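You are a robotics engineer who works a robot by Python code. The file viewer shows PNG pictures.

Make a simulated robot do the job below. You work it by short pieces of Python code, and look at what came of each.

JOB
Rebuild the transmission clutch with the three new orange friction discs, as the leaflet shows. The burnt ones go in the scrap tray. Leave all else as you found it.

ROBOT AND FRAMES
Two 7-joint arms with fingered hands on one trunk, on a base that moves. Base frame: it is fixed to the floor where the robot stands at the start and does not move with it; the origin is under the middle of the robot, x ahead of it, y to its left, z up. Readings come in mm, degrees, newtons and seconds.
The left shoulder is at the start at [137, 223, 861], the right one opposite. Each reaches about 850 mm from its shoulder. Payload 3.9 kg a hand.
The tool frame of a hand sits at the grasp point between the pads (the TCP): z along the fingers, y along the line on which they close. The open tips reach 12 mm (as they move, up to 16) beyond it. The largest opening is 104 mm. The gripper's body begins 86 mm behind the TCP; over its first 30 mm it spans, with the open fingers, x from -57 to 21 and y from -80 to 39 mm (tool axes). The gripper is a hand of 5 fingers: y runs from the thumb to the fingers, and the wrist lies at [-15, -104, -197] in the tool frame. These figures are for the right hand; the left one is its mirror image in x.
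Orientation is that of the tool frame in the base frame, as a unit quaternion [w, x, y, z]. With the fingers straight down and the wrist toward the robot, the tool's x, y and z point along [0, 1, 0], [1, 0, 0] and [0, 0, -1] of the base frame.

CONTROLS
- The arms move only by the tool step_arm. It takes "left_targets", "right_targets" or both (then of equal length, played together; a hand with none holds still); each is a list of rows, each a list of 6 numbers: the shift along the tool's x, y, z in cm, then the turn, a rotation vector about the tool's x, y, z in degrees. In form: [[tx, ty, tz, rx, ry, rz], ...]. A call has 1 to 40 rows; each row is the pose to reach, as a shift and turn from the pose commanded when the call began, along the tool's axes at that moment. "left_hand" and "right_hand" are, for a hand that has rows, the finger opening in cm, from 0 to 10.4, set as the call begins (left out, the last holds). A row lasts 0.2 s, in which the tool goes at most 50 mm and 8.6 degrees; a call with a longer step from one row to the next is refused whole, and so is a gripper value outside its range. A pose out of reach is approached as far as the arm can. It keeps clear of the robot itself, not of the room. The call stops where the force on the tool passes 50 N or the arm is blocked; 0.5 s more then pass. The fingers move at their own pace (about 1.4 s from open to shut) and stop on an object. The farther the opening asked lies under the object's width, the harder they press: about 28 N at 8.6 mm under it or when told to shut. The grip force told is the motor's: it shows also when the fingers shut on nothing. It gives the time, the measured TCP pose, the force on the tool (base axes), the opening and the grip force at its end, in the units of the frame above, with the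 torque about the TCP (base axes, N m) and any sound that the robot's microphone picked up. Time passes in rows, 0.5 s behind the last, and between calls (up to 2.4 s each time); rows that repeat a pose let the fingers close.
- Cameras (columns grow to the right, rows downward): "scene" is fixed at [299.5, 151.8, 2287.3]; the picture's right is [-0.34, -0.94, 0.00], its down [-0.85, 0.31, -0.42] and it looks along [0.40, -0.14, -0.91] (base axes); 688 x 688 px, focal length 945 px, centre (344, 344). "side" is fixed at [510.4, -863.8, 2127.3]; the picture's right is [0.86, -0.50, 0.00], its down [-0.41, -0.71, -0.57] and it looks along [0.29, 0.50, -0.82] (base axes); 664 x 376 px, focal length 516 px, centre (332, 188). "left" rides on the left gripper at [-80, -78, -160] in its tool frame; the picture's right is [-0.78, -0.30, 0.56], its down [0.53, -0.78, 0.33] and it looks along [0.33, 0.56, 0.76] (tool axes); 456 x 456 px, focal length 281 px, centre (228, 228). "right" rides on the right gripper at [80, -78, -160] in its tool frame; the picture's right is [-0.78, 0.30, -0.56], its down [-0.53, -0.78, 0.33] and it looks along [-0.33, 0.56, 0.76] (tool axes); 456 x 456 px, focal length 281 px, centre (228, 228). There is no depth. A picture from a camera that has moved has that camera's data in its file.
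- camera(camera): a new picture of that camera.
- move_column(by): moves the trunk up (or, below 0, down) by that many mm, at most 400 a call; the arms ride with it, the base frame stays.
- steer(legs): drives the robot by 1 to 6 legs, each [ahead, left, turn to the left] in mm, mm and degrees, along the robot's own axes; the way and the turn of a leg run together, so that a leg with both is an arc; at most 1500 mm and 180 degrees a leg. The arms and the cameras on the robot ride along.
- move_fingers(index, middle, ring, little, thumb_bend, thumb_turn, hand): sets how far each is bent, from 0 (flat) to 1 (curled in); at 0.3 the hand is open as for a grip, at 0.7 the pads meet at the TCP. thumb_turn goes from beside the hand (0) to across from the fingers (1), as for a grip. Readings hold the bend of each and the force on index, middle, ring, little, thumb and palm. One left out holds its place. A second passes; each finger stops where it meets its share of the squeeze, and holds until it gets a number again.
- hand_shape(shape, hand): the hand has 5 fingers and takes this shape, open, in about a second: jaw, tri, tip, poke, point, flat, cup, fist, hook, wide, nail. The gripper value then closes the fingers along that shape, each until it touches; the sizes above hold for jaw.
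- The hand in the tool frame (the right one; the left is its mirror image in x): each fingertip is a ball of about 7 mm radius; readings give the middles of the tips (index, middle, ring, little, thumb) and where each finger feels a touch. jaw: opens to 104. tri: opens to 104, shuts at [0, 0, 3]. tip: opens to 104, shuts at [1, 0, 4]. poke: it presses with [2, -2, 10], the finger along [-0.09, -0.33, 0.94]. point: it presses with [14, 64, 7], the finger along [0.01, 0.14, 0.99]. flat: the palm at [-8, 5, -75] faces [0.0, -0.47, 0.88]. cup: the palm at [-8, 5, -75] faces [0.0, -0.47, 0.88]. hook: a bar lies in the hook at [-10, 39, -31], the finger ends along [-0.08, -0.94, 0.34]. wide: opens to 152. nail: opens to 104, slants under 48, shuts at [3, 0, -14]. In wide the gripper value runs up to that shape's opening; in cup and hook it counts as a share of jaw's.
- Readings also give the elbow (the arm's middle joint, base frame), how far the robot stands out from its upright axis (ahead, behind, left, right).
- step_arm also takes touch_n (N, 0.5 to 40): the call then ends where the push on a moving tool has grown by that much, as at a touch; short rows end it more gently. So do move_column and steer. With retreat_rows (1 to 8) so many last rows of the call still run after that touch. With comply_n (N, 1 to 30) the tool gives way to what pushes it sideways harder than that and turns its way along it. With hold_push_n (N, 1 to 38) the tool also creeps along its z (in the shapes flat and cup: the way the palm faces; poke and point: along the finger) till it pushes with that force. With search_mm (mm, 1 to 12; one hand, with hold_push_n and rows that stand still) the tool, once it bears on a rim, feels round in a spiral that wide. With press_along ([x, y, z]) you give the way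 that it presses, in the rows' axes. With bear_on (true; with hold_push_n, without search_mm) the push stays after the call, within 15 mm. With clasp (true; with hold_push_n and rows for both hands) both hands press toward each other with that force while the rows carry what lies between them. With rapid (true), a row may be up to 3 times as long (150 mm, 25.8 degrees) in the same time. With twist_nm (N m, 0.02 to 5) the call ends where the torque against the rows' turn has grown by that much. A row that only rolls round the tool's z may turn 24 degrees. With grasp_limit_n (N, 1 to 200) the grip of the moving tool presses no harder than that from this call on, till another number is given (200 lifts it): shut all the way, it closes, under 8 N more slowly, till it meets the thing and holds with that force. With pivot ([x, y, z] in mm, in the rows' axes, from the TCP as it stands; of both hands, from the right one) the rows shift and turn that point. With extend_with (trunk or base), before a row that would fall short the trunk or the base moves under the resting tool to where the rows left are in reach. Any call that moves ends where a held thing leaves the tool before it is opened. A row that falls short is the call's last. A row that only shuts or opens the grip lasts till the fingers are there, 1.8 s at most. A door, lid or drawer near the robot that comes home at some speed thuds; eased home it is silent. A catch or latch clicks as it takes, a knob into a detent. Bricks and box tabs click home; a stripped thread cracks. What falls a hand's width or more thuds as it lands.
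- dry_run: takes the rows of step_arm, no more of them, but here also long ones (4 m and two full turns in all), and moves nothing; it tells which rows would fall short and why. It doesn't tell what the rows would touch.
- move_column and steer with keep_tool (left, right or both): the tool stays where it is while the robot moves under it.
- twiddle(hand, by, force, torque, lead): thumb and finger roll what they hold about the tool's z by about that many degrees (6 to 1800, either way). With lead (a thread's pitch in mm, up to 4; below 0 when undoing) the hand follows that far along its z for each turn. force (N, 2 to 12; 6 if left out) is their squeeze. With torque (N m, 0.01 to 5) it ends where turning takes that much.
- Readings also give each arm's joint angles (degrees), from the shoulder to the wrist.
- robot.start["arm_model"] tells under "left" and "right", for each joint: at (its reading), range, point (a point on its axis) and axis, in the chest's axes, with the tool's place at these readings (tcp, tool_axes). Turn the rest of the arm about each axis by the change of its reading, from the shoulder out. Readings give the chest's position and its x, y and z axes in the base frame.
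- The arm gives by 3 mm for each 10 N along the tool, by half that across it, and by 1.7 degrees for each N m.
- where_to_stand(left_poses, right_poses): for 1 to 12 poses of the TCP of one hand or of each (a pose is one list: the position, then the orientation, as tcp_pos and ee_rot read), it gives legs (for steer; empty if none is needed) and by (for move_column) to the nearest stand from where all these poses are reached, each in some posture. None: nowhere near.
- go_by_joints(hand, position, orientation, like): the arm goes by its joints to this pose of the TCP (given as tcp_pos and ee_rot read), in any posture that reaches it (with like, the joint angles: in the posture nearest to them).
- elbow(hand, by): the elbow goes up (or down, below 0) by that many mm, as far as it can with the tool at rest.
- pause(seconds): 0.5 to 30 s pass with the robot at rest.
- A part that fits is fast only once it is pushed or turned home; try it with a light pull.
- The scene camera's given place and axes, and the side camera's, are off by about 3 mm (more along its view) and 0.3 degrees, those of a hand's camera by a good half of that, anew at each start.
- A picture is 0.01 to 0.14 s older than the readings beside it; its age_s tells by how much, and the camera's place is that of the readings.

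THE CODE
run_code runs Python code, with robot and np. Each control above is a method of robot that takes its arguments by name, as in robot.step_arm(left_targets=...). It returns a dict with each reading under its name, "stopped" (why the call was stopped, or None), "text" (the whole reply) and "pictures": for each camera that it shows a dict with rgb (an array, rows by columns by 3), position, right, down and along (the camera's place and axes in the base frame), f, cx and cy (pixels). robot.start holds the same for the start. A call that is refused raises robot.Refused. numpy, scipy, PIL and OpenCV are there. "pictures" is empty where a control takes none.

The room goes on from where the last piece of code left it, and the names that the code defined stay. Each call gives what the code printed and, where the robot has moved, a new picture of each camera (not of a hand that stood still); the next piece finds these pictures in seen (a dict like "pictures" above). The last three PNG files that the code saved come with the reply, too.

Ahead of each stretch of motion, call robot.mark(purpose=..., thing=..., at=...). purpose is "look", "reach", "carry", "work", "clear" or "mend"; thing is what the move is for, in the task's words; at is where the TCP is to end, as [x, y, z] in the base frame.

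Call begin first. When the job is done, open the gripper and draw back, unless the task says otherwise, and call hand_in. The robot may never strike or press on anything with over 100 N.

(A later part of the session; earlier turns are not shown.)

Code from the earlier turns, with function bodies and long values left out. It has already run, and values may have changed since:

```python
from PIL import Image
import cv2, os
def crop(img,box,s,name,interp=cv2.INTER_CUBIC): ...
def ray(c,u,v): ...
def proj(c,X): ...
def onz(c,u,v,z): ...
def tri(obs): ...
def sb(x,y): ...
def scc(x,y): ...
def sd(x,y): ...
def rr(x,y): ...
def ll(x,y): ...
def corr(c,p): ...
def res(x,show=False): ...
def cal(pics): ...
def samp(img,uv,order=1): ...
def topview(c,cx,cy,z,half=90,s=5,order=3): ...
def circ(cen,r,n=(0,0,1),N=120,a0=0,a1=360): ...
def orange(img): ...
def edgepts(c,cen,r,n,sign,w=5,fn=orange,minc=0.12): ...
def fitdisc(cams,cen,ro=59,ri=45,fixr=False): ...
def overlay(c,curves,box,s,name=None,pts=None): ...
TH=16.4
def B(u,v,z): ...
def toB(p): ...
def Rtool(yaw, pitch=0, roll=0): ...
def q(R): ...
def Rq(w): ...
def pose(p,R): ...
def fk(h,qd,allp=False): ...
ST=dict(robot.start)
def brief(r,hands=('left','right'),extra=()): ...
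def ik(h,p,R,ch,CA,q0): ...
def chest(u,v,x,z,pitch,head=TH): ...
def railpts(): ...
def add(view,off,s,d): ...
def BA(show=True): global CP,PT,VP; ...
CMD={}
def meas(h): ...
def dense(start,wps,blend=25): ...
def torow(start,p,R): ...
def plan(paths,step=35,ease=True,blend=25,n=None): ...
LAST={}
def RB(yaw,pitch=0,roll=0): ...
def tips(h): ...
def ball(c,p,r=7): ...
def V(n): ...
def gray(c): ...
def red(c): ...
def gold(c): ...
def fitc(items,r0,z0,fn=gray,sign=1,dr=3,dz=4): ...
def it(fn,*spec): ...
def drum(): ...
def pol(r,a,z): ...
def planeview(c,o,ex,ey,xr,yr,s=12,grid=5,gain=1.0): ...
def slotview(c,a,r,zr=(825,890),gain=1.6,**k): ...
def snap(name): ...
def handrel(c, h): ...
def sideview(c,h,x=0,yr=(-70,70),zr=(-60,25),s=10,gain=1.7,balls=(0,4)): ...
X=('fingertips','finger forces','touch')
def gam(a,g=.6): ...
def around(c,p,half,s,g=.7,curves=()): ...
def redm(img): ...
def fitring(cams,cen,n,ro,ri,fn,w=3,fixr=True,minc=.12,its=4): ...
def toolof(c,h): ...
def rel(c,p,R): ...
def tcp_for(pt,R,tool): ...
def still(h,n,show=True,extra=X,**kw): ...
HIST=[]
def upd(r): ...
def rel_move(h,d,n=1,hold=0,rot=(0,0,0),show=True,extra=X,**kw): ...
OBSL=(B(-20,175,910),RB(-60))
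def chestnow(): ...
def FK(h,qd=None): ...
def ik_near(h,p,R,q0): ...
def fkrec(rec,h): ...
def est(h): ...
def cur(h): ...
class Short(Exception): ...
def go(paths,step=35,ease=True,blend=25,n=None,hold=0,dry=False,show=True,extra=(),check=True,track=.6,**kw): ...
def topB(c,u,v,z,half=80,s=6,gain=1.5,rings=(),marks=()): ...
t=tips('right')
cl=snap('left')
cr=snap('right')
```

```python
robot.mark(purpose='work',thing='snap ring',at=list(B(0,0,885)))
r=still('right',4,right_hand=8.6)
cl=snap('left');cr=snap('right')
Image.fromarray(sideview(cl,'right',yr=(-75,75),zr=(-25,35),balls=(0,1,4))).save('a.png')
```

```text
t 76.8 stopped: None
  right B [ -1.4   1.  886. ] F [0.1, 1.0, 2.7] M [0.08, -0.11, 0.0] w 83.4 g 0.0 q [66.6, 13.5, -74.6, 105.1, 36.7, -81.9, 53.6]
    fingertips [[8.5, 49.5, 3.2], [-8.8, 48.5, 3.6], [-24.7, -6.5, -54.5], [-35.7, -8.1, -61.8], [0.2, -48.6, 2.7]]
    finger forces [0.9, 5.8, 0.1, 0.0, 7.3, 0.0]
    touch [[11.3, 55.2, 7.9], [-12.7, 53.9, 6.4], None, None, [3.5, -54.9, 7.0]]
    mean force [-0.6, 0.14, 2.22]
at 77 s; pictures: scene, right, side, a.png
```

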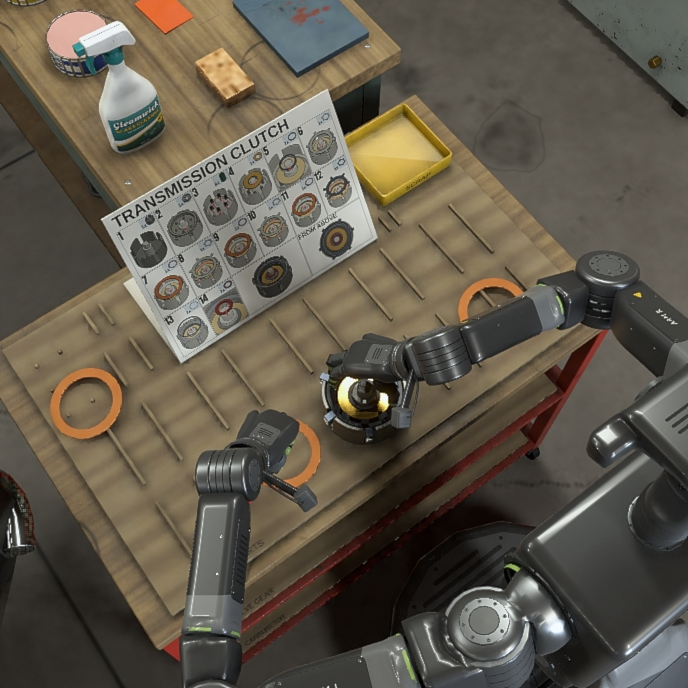

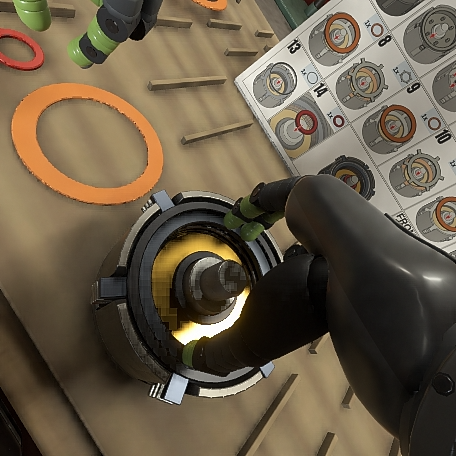

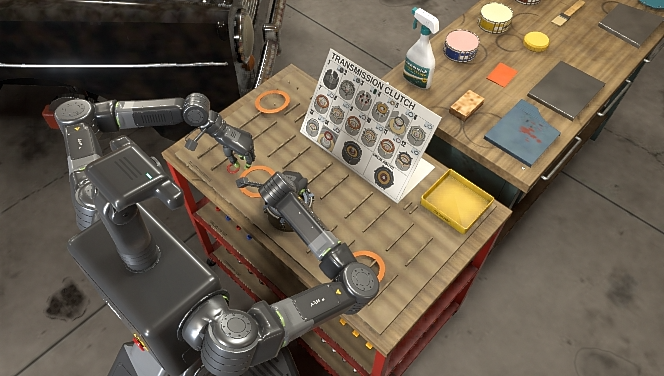

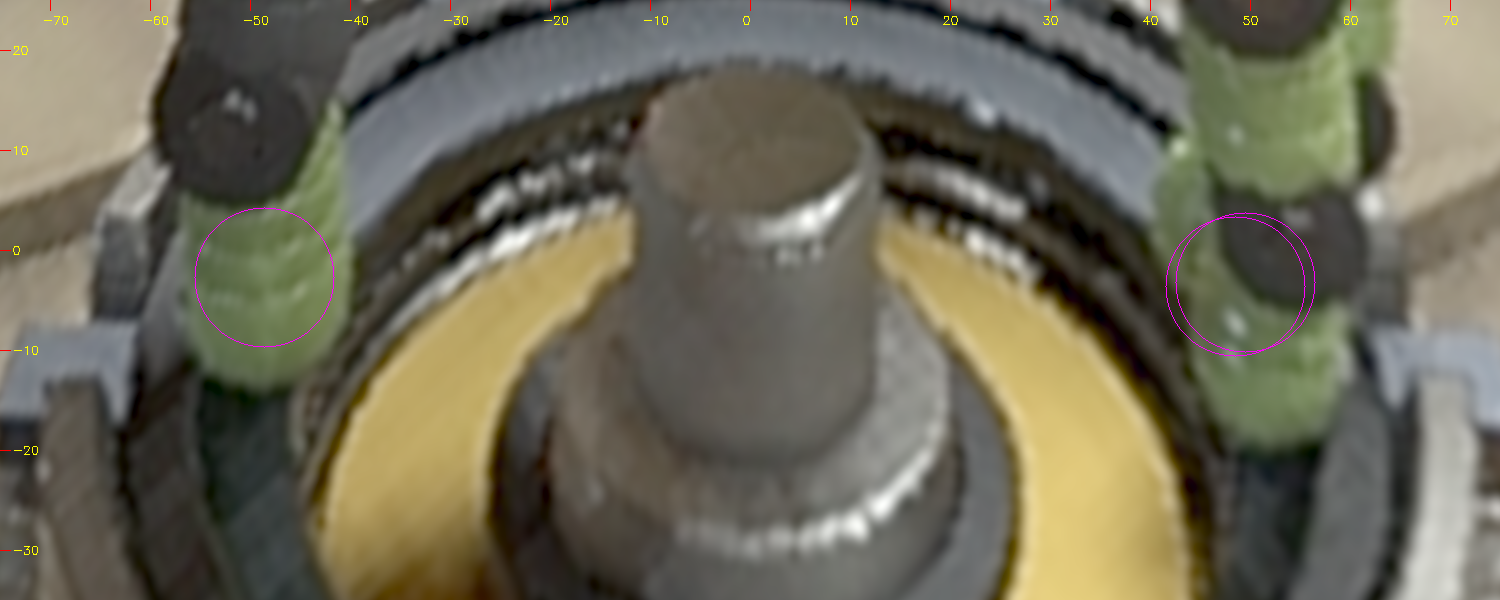

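```python
r=still('right',2,right_hand=8.95)
r=rel_move('right',[0,0,-5],n=4,hold=2,touch_n=12,extra=X+('mean force',))
cl=snap('left');cr=snap('right')
Image.fromarray(sideview(cl,'right',yr=(-75,75),zr=(-25,35),balls=(0,1,4))).save('a.png')
```

```text
t 78.0 stopped: None
  right B [ -1.5   1.  886.5] F [0.3, 0.6, 4.1] M [0.15, -0.18, -0.03] w 89.3 g 0.0 q [66.6, 13.5, -74.6, 105.2, 36.5, -81.9, 53.7]
    fingertips [[9.0, 49.0, 5.1], [-8.8, 48.5, 3.6], [-24.7, -6.5, -54.5], [-35.7, -8.1, -61.8], [-0.5, -48.0, 3.8]]
    finger forces [5.0, 9.5, 0.1, 0.1, 14.7, 0.0]
    touch [[6.0, 55.4, 8.2], [-13.2, 55.6, 8.1], None, None, [3.0, -55.6, 7.9]]
    mean force [-0.23, 0.69, 3.39]
t 79.8 stopped: None
  right B [ -1.3   1.4 890. ] F [1.2, 1.0, 1.5] M [0.08, -0.06, 0.0] w 92.3 g 0.0 q [66.9, 13.4, -74.2, 105.1, 37.2, -82.3, 53.4]
    fingertips [[9.6, 52.2, 3.3], [-7.9, 58.0, 3.0], [-24.7, -6.5, -54.5], [-35.7, -8.1, -61.8], [0.3, -53.7, 2.9]]
    finger forces [0.1, 2.0, 0.0, 0.1, 0.0, 0.0]
    touch [None, [-7.8, 61.5, 9.7], None, None, None]
    mean force [-1.62, -1.17, 1.69]
at 80 s; pictures: scene, right, side, a.png
```

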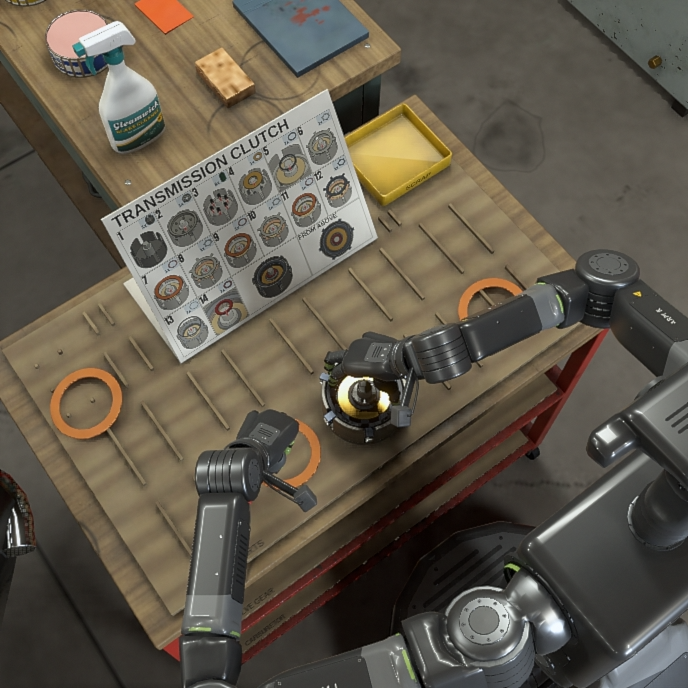

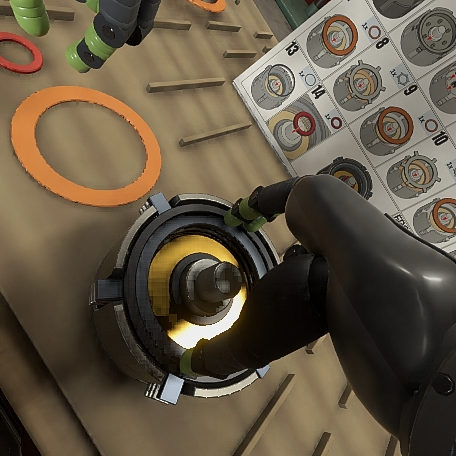

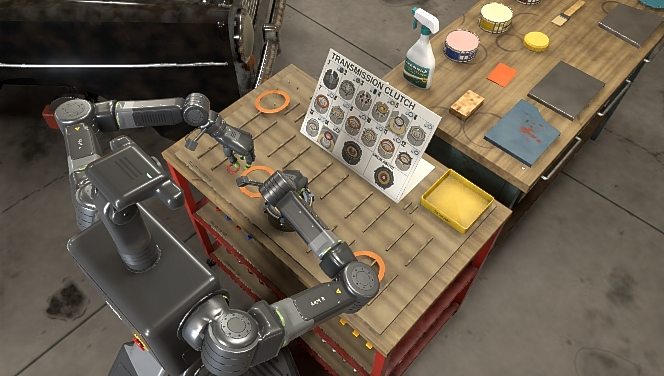

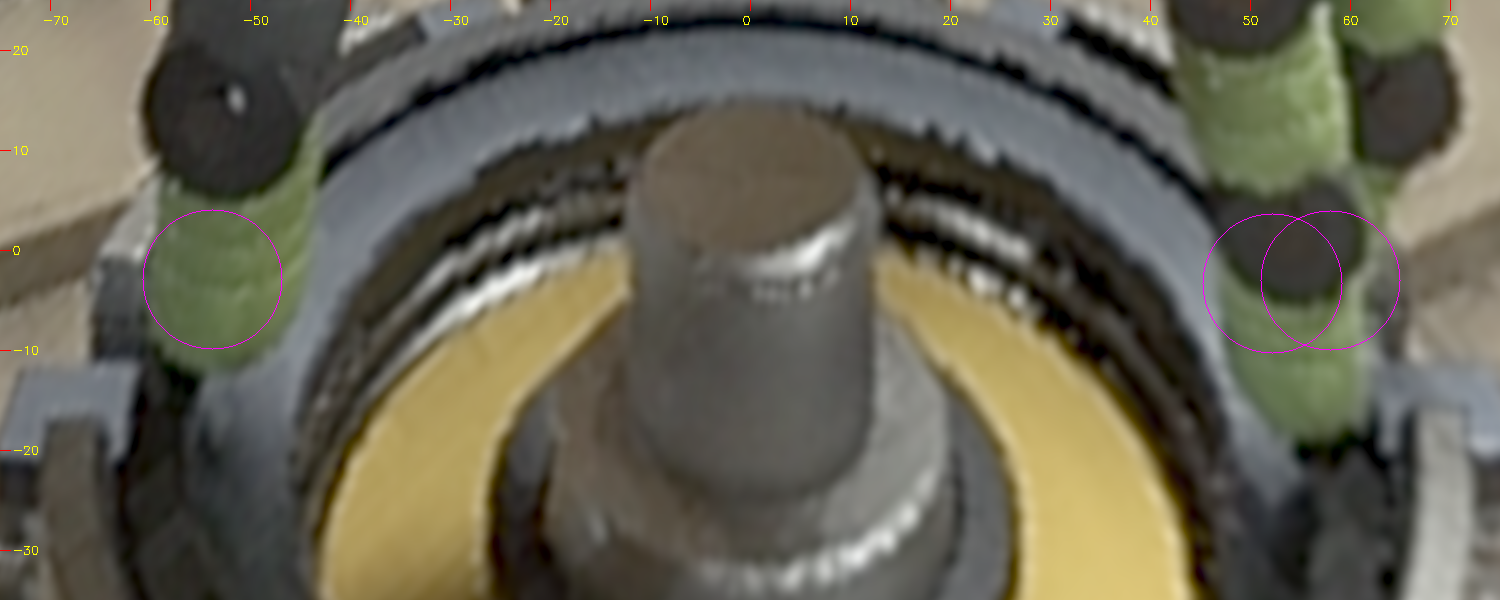

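```python
t=tips('right')
cs=snap('scene')
Image.fromarray(np.hstack([topB(cr,0,0,879,80,5,2.2,(55.5,61.5),t[[0,1,4]]),topB(cl,0,0,875.5,80,5,2,(55.5,61.5),t[[0,1,4]])])).save('a.png')
print(LAST['r']['text'])
```

```text
clock: 79.8
left_tcp_pos: [753.7, 82.6, 907.9]
left_ee_rot: [0.001, 0.918, 0.395, 0.002]
left_contact_force: [-0.5, -0.2, -0.6]
left_mean force: [0.01, 0.08, -0.06]
left_moment: [0.01, 0.03, -0.05]
left_grip_width: 11.5
left_finger_force: 0.0
left_shape: tip
left_bend: [0.65, 0.93, 0.95, 0.96, 0.66, 1.0]
left_finger forces: [0.1, 0.0, 0.0, 0.0, 0.0, 0.0]
left_fingertips: [[-1.4, 13.0, 4.4], [8.5, -3.5, -46.9], [24.6, -6.7, -55.4], [37.0, -8.3, -62.1], [-0.5, -13.8, 2.7]]
left_joint angles: [71.7, 71.9, -74.0, 112.4, 97.4, -54.0, -25.8]
left_elbow: [402.4, 262.7, 1118.7]
right_tcp_pos: [822.1, -79.3, 890.0]
right_ee_rot: [-0.001, 0.368, 0.93, 0.001]
right_contact_force: [1.2, 1.0, 1.5]
right_mean force: [-1.62, -1.17, 1.69]
right_moment: [0.08, -0.06, 0.0]
right_grip_width: 92.3
right_finger_force: 0.0
right_shape: tri
right_bend: [0.35, 0.31, 0.95, 0.96, 0.36, 0.98]
right_finger forces: [0.1, 2.0, 0.0, 0.1, 0.0, 0.0]
right_fingertips: [[9.6, 52.2, 3.3], [-7.9, 58.0, 3.0], [-24.7, -6.5, -54.5], [-35.7, -8.1, -61.8], [0.3, -53.7, 2.9]]
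right_touch: [-, [-7.8, 61.5, 9.7], -, -, -]
right_joint angles: [66.9, 13.4, -74.2, 105.1, 37.2, -82.3, 53.4]
right_elbow: [806.2, -459.2, 1020.7]
right joints allow a turn about the tool's z of: [130.0, -170.0]
trunk travel left (down, up): [-273.0, 119.0]
robot x, y, heading: [421.3, -285.2, 16.8]
stands out: [521.0, 382.0, 601.0, 339.0]
chest position: [406.3, -286.0, 1158.2]
chest axes: [[0.9561, 0.288, -0.0534], [-0.2885, 0.9575, -0.0018], [0.0506, 0.0172, 0.9986]]
at 80 s; pictures: a.png
```

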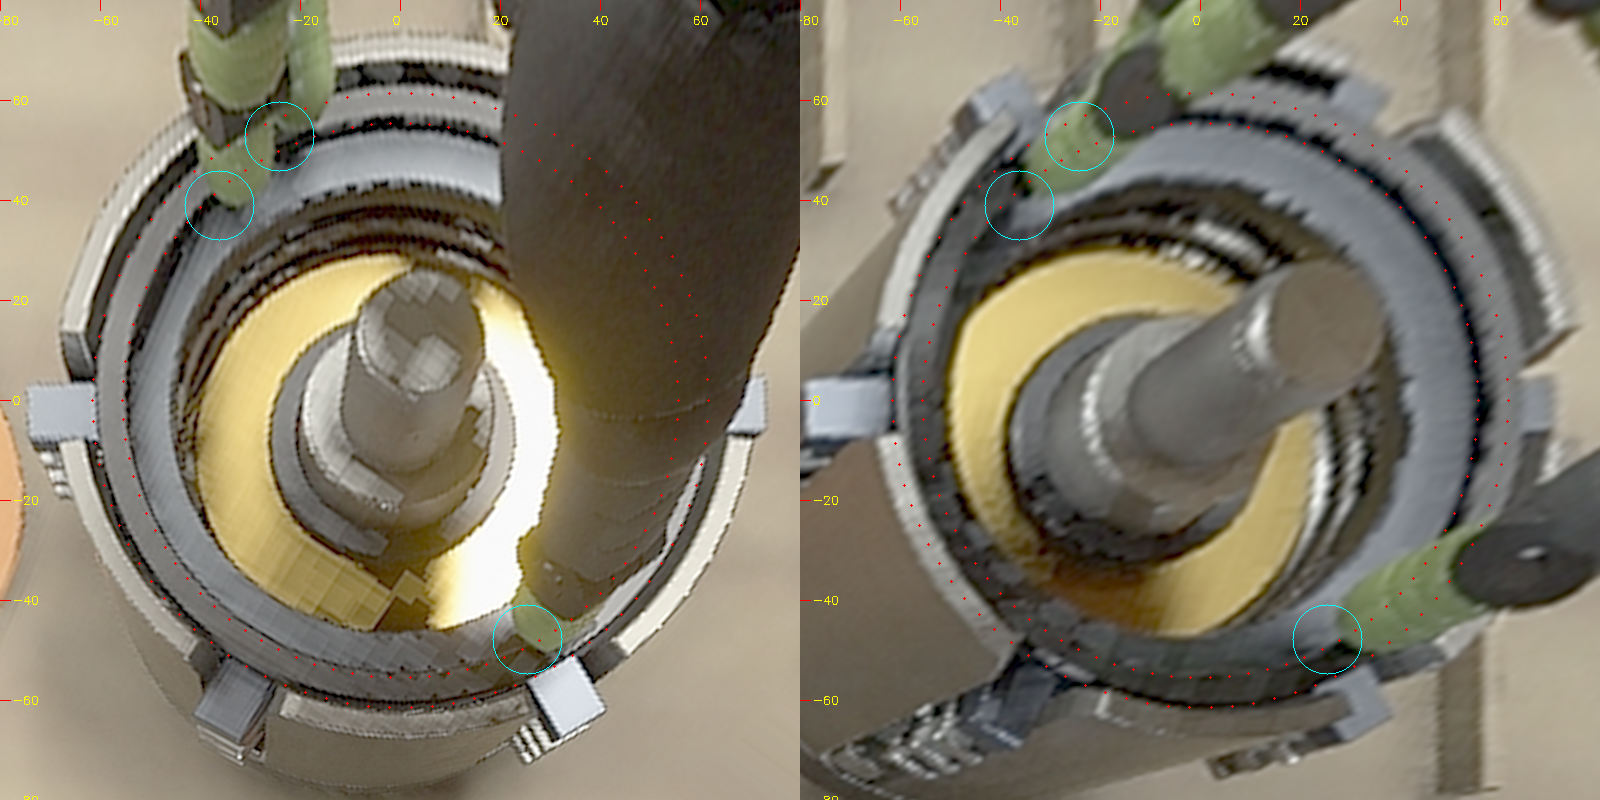

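```python
def line(r,h='right'):
    p,_=est(h);print(toB(p).round(1),'F',r.get(h+'_mean force'),'ff',r[h+'_finger forces'],'touch',r.get(h+'_touch'),r['stopped'])
robot.mark(purpose='mend',thing='snap ring',at=list(B(0,0,885)))
r=still('right',2,right_hand=7.6,show=False);line(r)
CMD.clear()
r=go({'right':[(B(0,0,882.5),RB(30))]},step=2,ease=False,touch_n=2.5,show=False);line(r)
r=still('right',3,right_hand=8.7,show=False);line(r)
robot.mark(purpose='work',thing='snap ring',at=list(B(0,0,888)))
for i in range(3):
    r=rel_move('right',[0,0,-1],n=1,hold=2,show=False);line(r)
```

```text
[-4.000e-01  8.000e-01  8.903e+02] F [1.3, 1.17, 2.47] ff [0.1, 3.2, 0.1, 0.0, 0.1, 0.0] touch [None, [-6.9, 60.8, 11.1], None, None, None] None
[2.000e-01 1.000e+00 8.909e+02] F None ff [0.0, 3.1, 0.1, 0.0, 0.0, 0.1] touch [None, [-7.2, 59.8, 11.0], None, None, None] stopped in row 3 (right hand): the force on the tool changed by as much as was asked; the commanded pose now lies on the row's line, as far along as the tool got
[ -1.4   1.7 890.2] F [0.16, 0.4, 1.16] ff [0.1, 0.1, 0.1, 0.0, 0.0, 0.1] touch None None
[ -0.9   1.  891.5] F [0.07, -0.15, 0.36] ff [0.0, 0.0, 0.0, 0.1, 0.0, 0.1] touch None None
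[-2.000e-01  7.000e-01  8.922e+02] F [0.34, -0.13, -0.18] ff [0.0, 0.0, 0.1, 0.1, 0.1, 0.0] touch None None
[-6.000e-01  1.100e+00  8.929e+02] F [0.53, -0.01, 0.78] ff [0.1, 0.0, 0.0, 0.0, 0.0, 0.1] touch None None
at 90 s; pictures: scene, right, side
```

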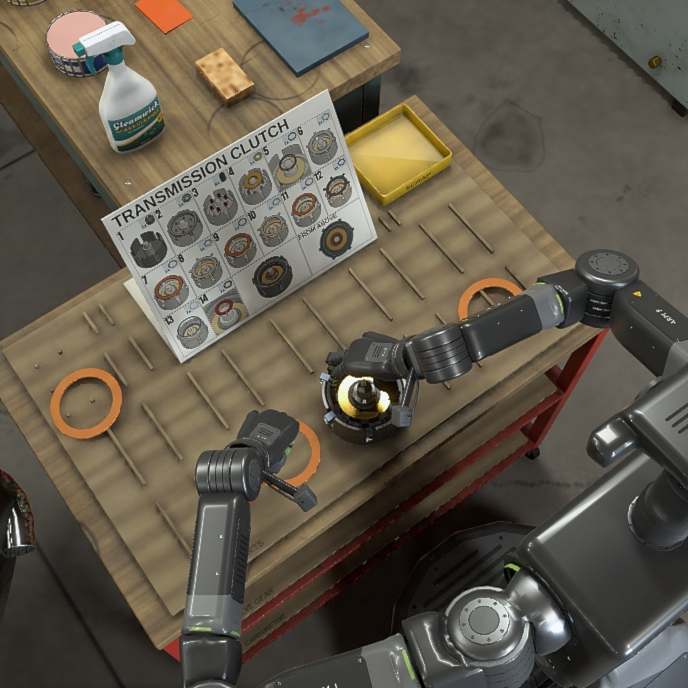

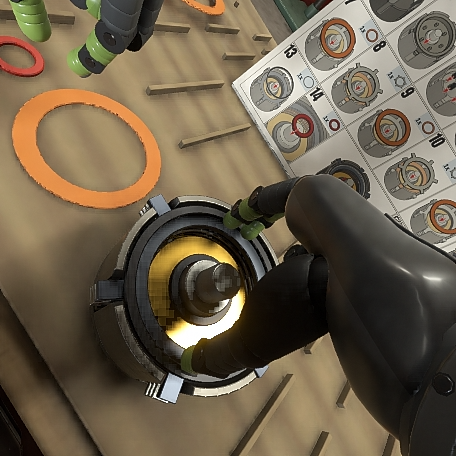

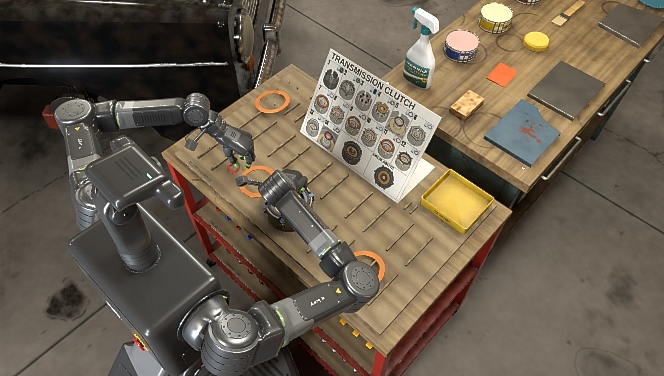

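```python
robot.mark(purpose='mend',thing='snap ring',at=list(B(0,0,885)))
r=still('right',2,right_hand=7.6,show=False);line(r);print(r['right_fingertips'])
r=go({'right':[(B(0,0,882),RB(30))]},step=2,ease=False,touch_n=2.5,show=False);line(r)
assert est('right')[0][2]<887
r=still('right',3,right_hand=8.7,show=False);line(r)
assert r['right_finger forces'][4]>3
robot.mark(purpose='work',thing='snap ring',at=list(B(0,0,888)))
for i in range(2):
    r=rel_move('right',[0,0,-1.2],n=1,hold=2,show=False);line(r)
    if r['right_finger forces'][4]<2: break
```

```text
[-5.000e-01  1.100e+00  8.929e+02] F [0.04, -0.02, -0.06] ff [0.0, 0.1, 0.0, 0.0, 0.0, 0.0] touch None None
[[7.7, 45.0, 4.1], [-8.4, 44.9, 4.3], [-24.4, -6.5, -55.1], [-36.3, -7.6, -62.0], [0.1, -45.2, 3.2]]
[-7.000e-01  1.400e+00  8.852e+02] F None ff [0.2, 0.7, 0.0, 0.0, 0.1, 0.0] touch [[12.8, 49.2, 11.0], [-13.2, 45.5, 10.7], None, None, None] stopped in row 6 (right hand): the force on the tool changed by as much as was asked; the commanded pose now lies on the row's line, as far along as the tool got
[-1.400e+00  8.000e-01  8.863e+02] F [-1.7, -0.6, 2.33] ff [1.8, 5.9, 0.1, 0.1, 6.7, 0.0] touch [[11.9, 54.7, 7.4], [-13.3, 55.2, 8.0], None, None, [3.8, -55.3, 7.6]] None
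[-1.000e-01  1.000e+00  8.867e+02] F [0.07, 0.35, 0.76] ff [2.6, 7.1, 0.0, 0.1, 9.7, 0.0] touch [[11.7, 54.0, 8.5], [-12.7, 54.4, 7.4], None, None, [4.0, -54.9, 7.7]] None
[ -1.4   1.1 887.6] F [-1.11, -0.66, 1.92] ff [2.7, 7.0, 0.1, 0.0, 7.1, 0.1] touch [[13.2, 55.0, 9.9], [-12.9, 55.4, 10.5], None, None, [4.3, -53.3, 10.5]] None
at 96 s; pictures: scene, right, side
```

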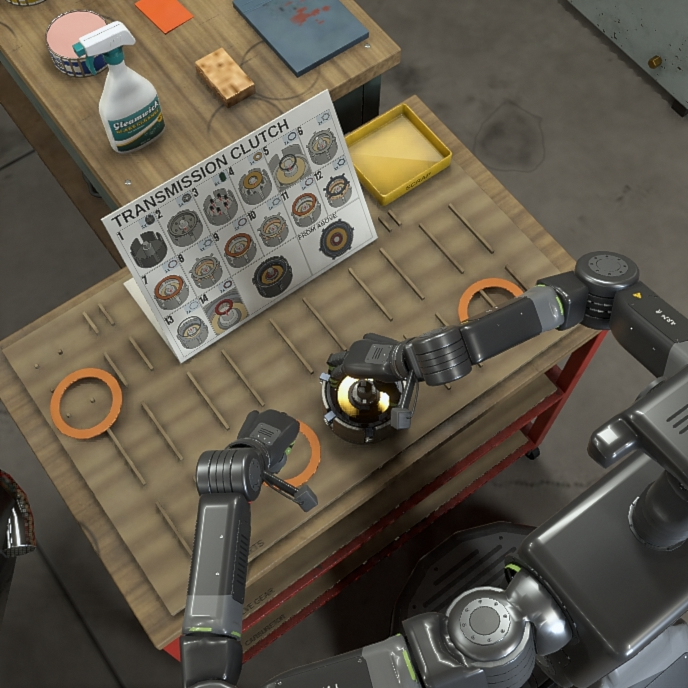

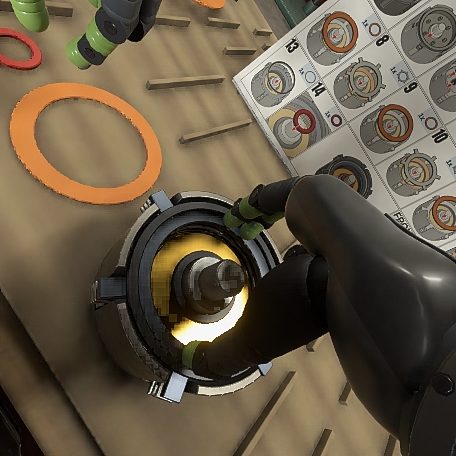

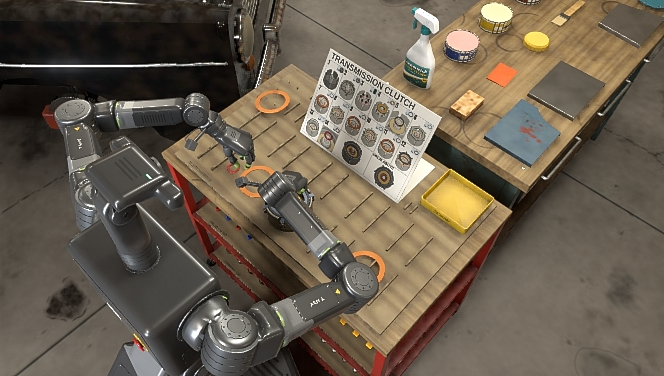

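```python
robot.mark(purpose='work',thing='snap ring',at=list(B(1.7,1,885.5)))
r=rel_move('right',[0,2.2,2.0],n=3,hold=2,touch_n=8,show=False);line(r);print(r['right_contact_force'],r['right_fingertips'])
cl=snap('left');cr=snap('right');t=tips('right')
Image.fromarray(np.hstack([topB(cr,0,0,879,80,5,2.2,(55.5,61.5),t[[0,1,4]]),topB(cl,0,0,875.5,80,5,2,(55.5,61.5),t[[0,1,4]])])).save('a.png')
```

```text
[-4.000e-01  1.400e+00  8.882e+02] F [-3.29, -4.23, 5.86] ff [5.2, 8.3, 0.0, 0.1, 5.9, 0.0] touch [[13.2, 55.6, 10.1], [-12.7, 54.2, 10.0], None, None, [4.4, -54.8, 9.6]] None
[-4.8, -3.7, 6.4] [[8.3, 50.0, 3.4], [-8.7, 50.9, 3.9], [-24.4, -6.5, -55.1], [-36.3, -7.6, -62.0], [1.0, -50.6, 1.9]]
at 98 s; pictures: scene, side, a.png
```

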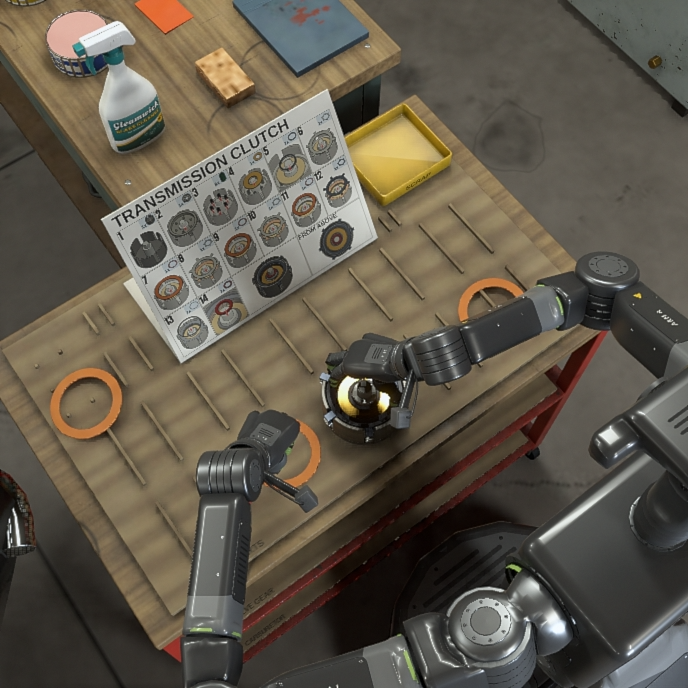

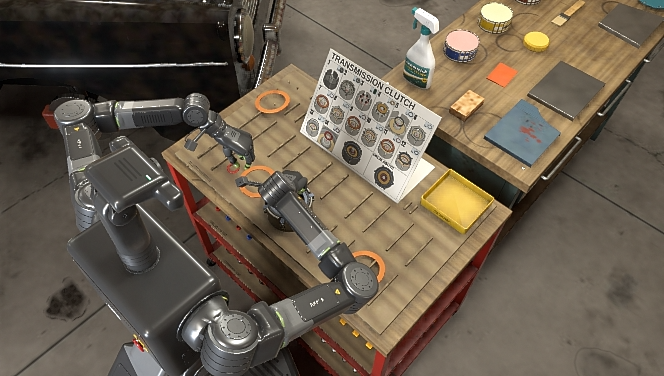

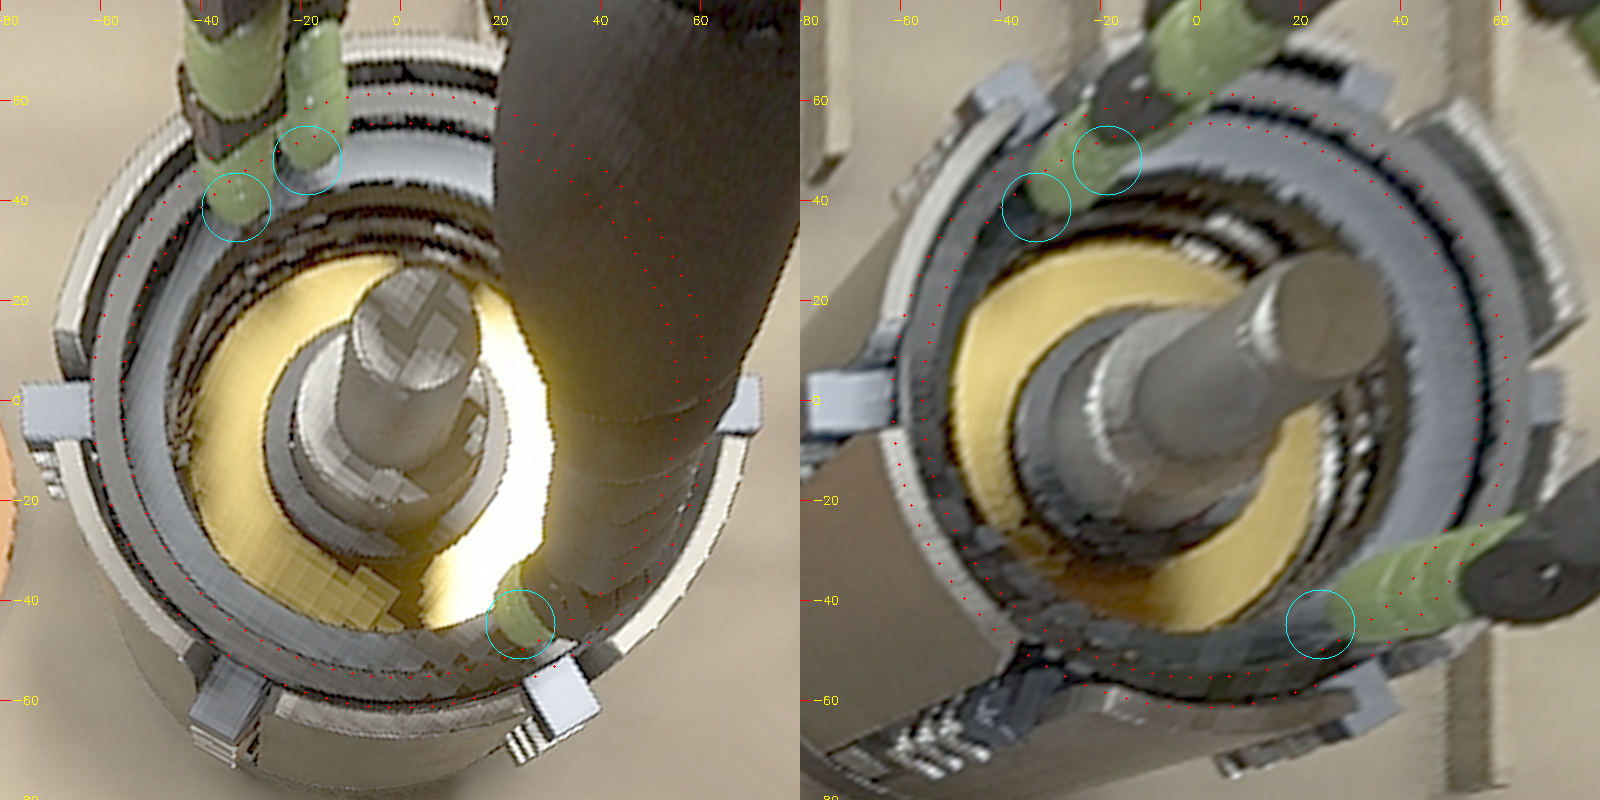

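```python
robot.mark(purpose='mend',thing='snap ring',at=list(pol(58.6,30,900)))
CMD.clear()
p,_=est('right')
r=go({'right':[(p+[0,0,22],RB(30))]},step=10,right_hand=7.6,show=False);line(r)
r=upd(robot.hand_shape(shape='nail',hand='right'))
Rn=RB(15)
robot.mark(purpose='reach',thing='snap ring',at=list(pol(58.6,30,880)))
r=go({'right':[(pol(58.6,30,915),Rn)]},step=16,right_hand=1.2,hold=1,extra=('fingertips',))
ft=np.array(r['right_fingertips']);mid=(ft[0]+ft[4])/2;print(mid)
pn=tcp_for(pol(58.6,30,0),Rn,[mid[0],mid[1],0])
r=go({'right':[(pn+[0,0,884],Rn)]},step=10,touch_n=3,extra=X)
cl=snap('left');cr=snap('right');t=tips('right')
Image.fromarray(sideview(cl,'right',yr=(-75,65),zr=(-50,25))).save('a.png')
b=toB(pol(58.6,30,0));Image.fromarray(np.hstack([topB(cr,b[0],b[1],875,35,10,2,(),t[[0,4]]),topB(cl,b[0],b[1],875,35,10,2,(),t[[0,4]])])).save('b.png')
```

```text
[  2.7   2.2 907.3] F None ff [0.0, 0.1, 0.0, 0.0, 0.0, 0.0] touch None None
right est B [ 52.6  28.9 913.2] err [ 1.8  0.2 -1.8] [-0.2  0.5 -0.2]
t 102.1 stopped: None
  right B [ 52.7  27.9 912.7] F [-1.2, 0.0, 0.9] M [-0.01, 0.0, -0.03] w 10.0 g 0.0 q [70.7, 2.9, -71.4, 89.7, 34.0, -89.0, 61.1]
    fingertips [[4.3, 7.0, -17.3], [-8.6, -4.2, -49.5], [-25.0, -7.9, -57.3], [-35.3, -8.3, -63.5], [3.0, -9.9, -16.6]]
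[  3.65  -1.45 -16.95]
right est B [ 52.   26.1 883.6] err [-1.  -0.3 -0.4] [-0.2  0.5 -0.2]
t 103.8 stopped: None
  right B [ 52.5  25.4 883.9] F [0.1, 0.2, -1.0] M [-0.03, -0.02, 0.02] w 12.4 g 0.1 q [68.5, 4.0, -73.8, 89.4, 32.3, -85.8, 62.1]
    fingertips [[3.0, 13.3, -14.6], [-8.9, -4.0, -47.3], [-25.1, -6.7, -54.8], [-37.4, -8.2, -62.3], [3.0, -13.6, -15.0]]
    finger forces [0.0, 0.0, 0.0, 0.1, 0.0, 0.1]
    touch None
at 104 s; pictures: scene, right, side, a.png, b.png
```

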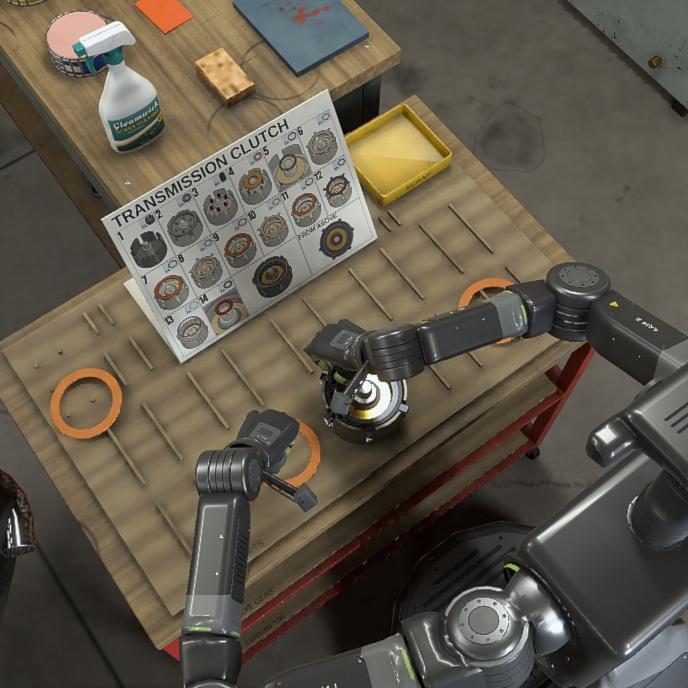

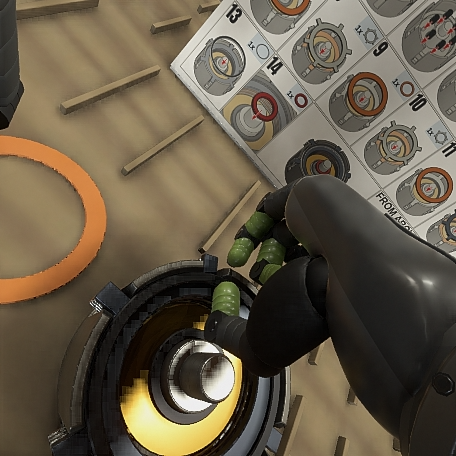

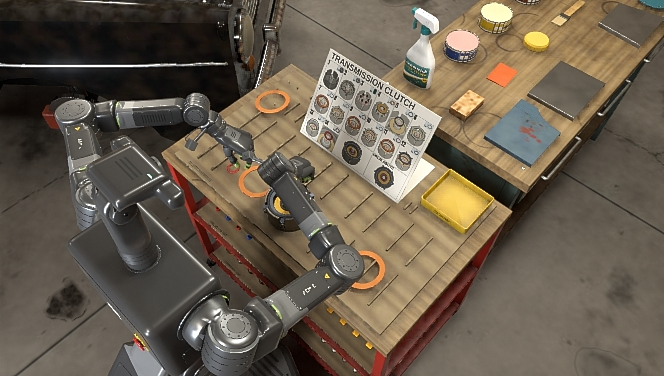

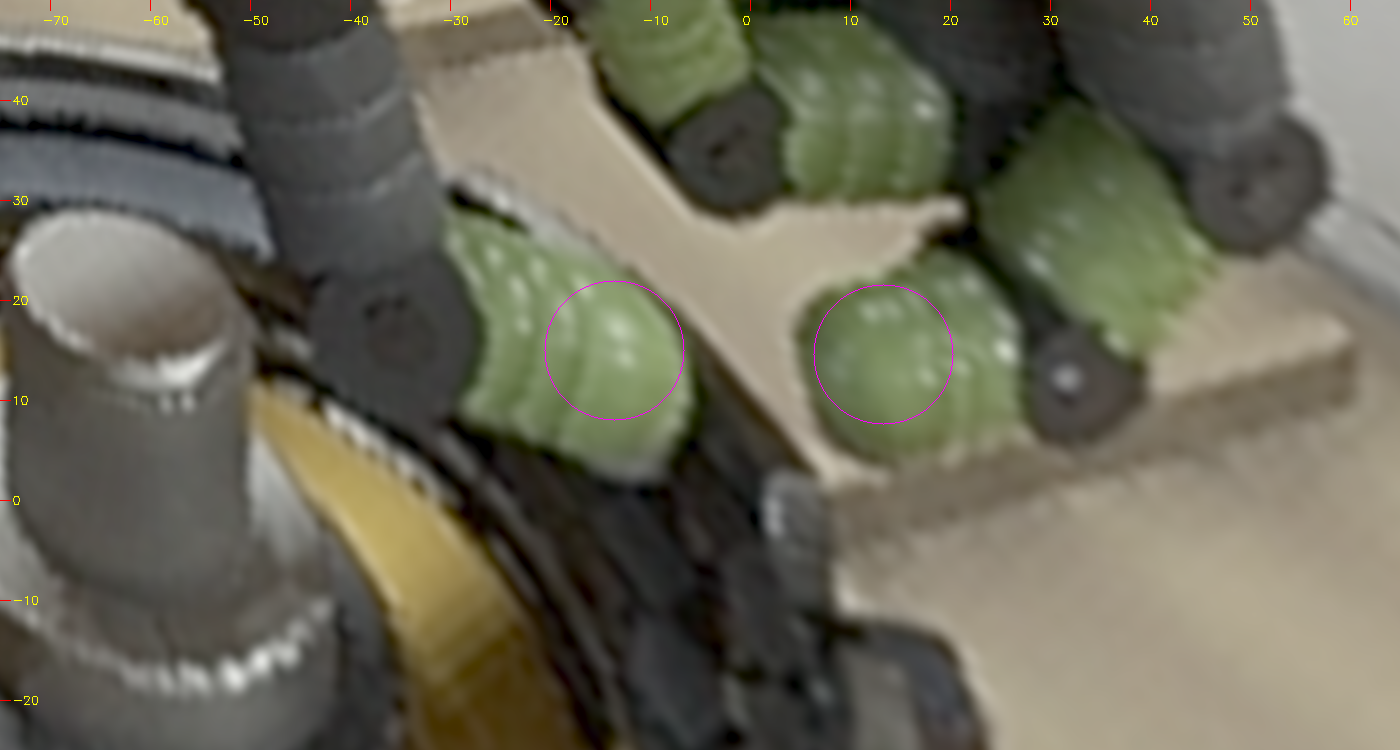

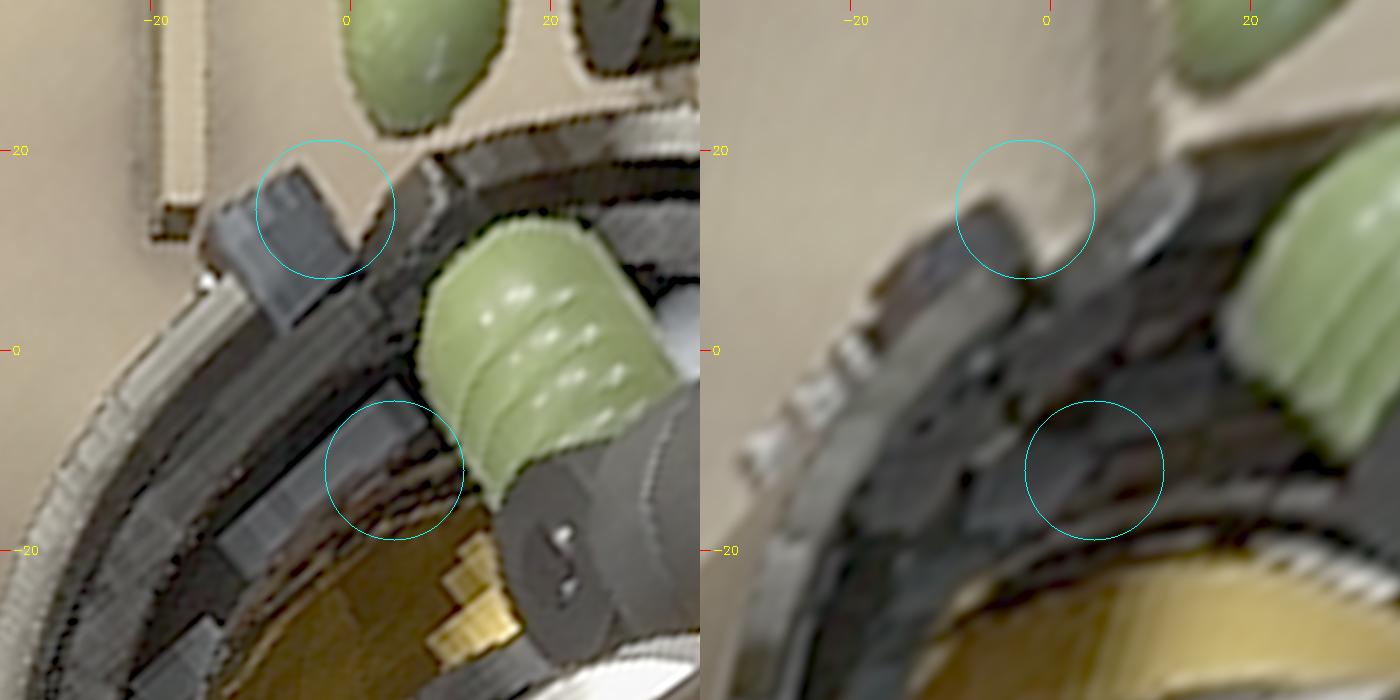

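```python
pm,Rm=meas('right');pe,_=est('right')
tabend=B(66.0,39.3,875)+(pe-pm)*[1,1,0]
er=B(np.cos(np.radians(30.3)),np.sin(np.radians(30.3)),0)-B(0,0,0)
Rn=RB(20)
ptn=tabend-er*(75.6-58.6-9.5*np.cos(np.radians(10)))
pn=tcp_for(ptn,Rn,[3,9.5,0]);pn[2]=0;print(toB(pn))
CMD['right']=(pe,CMD['right'][1])
r=go({'right':[(pn+[0,0,882],Rn)]},n=2,show=False);line(r)
r=go({'right':[(pn+[0,0,866],Rn)]},step=2,ease=False,touch_n=2.5,show=False);line(r)
cl=snap('left');cr=snap('right');t=tips('right')
Image.fromarray(sideview(cl,'right',yr=(-75,65),zr=(-50,25))).save('a.png')
b=toB(pol(58.6,30,0));Image.fromarray(np.hstack([topB(cr,b[0],b[1],877,35,10,2,(),t[[0,4]]),topB(cl,b[0],b[1],875,35,10,2,(),t[[0,4]])])).save('b.png')
```

```text
[50.98594669 30.10245747  0.        ]
[ 50.8  30.6 881.6] F None ff [0.0, 0.0, 0.1, 0.0, 0.1, 0.0] touch None None
[ 52.   28.9 867.1] F None ff [1.2, 0.0, 0.0, 0.0, 0.0, 0.0] touch [[6.0, 16.3, -6.4], None, None, None, None] None
at 107 s; pictures: scene, right, side, a.png, b.png
```

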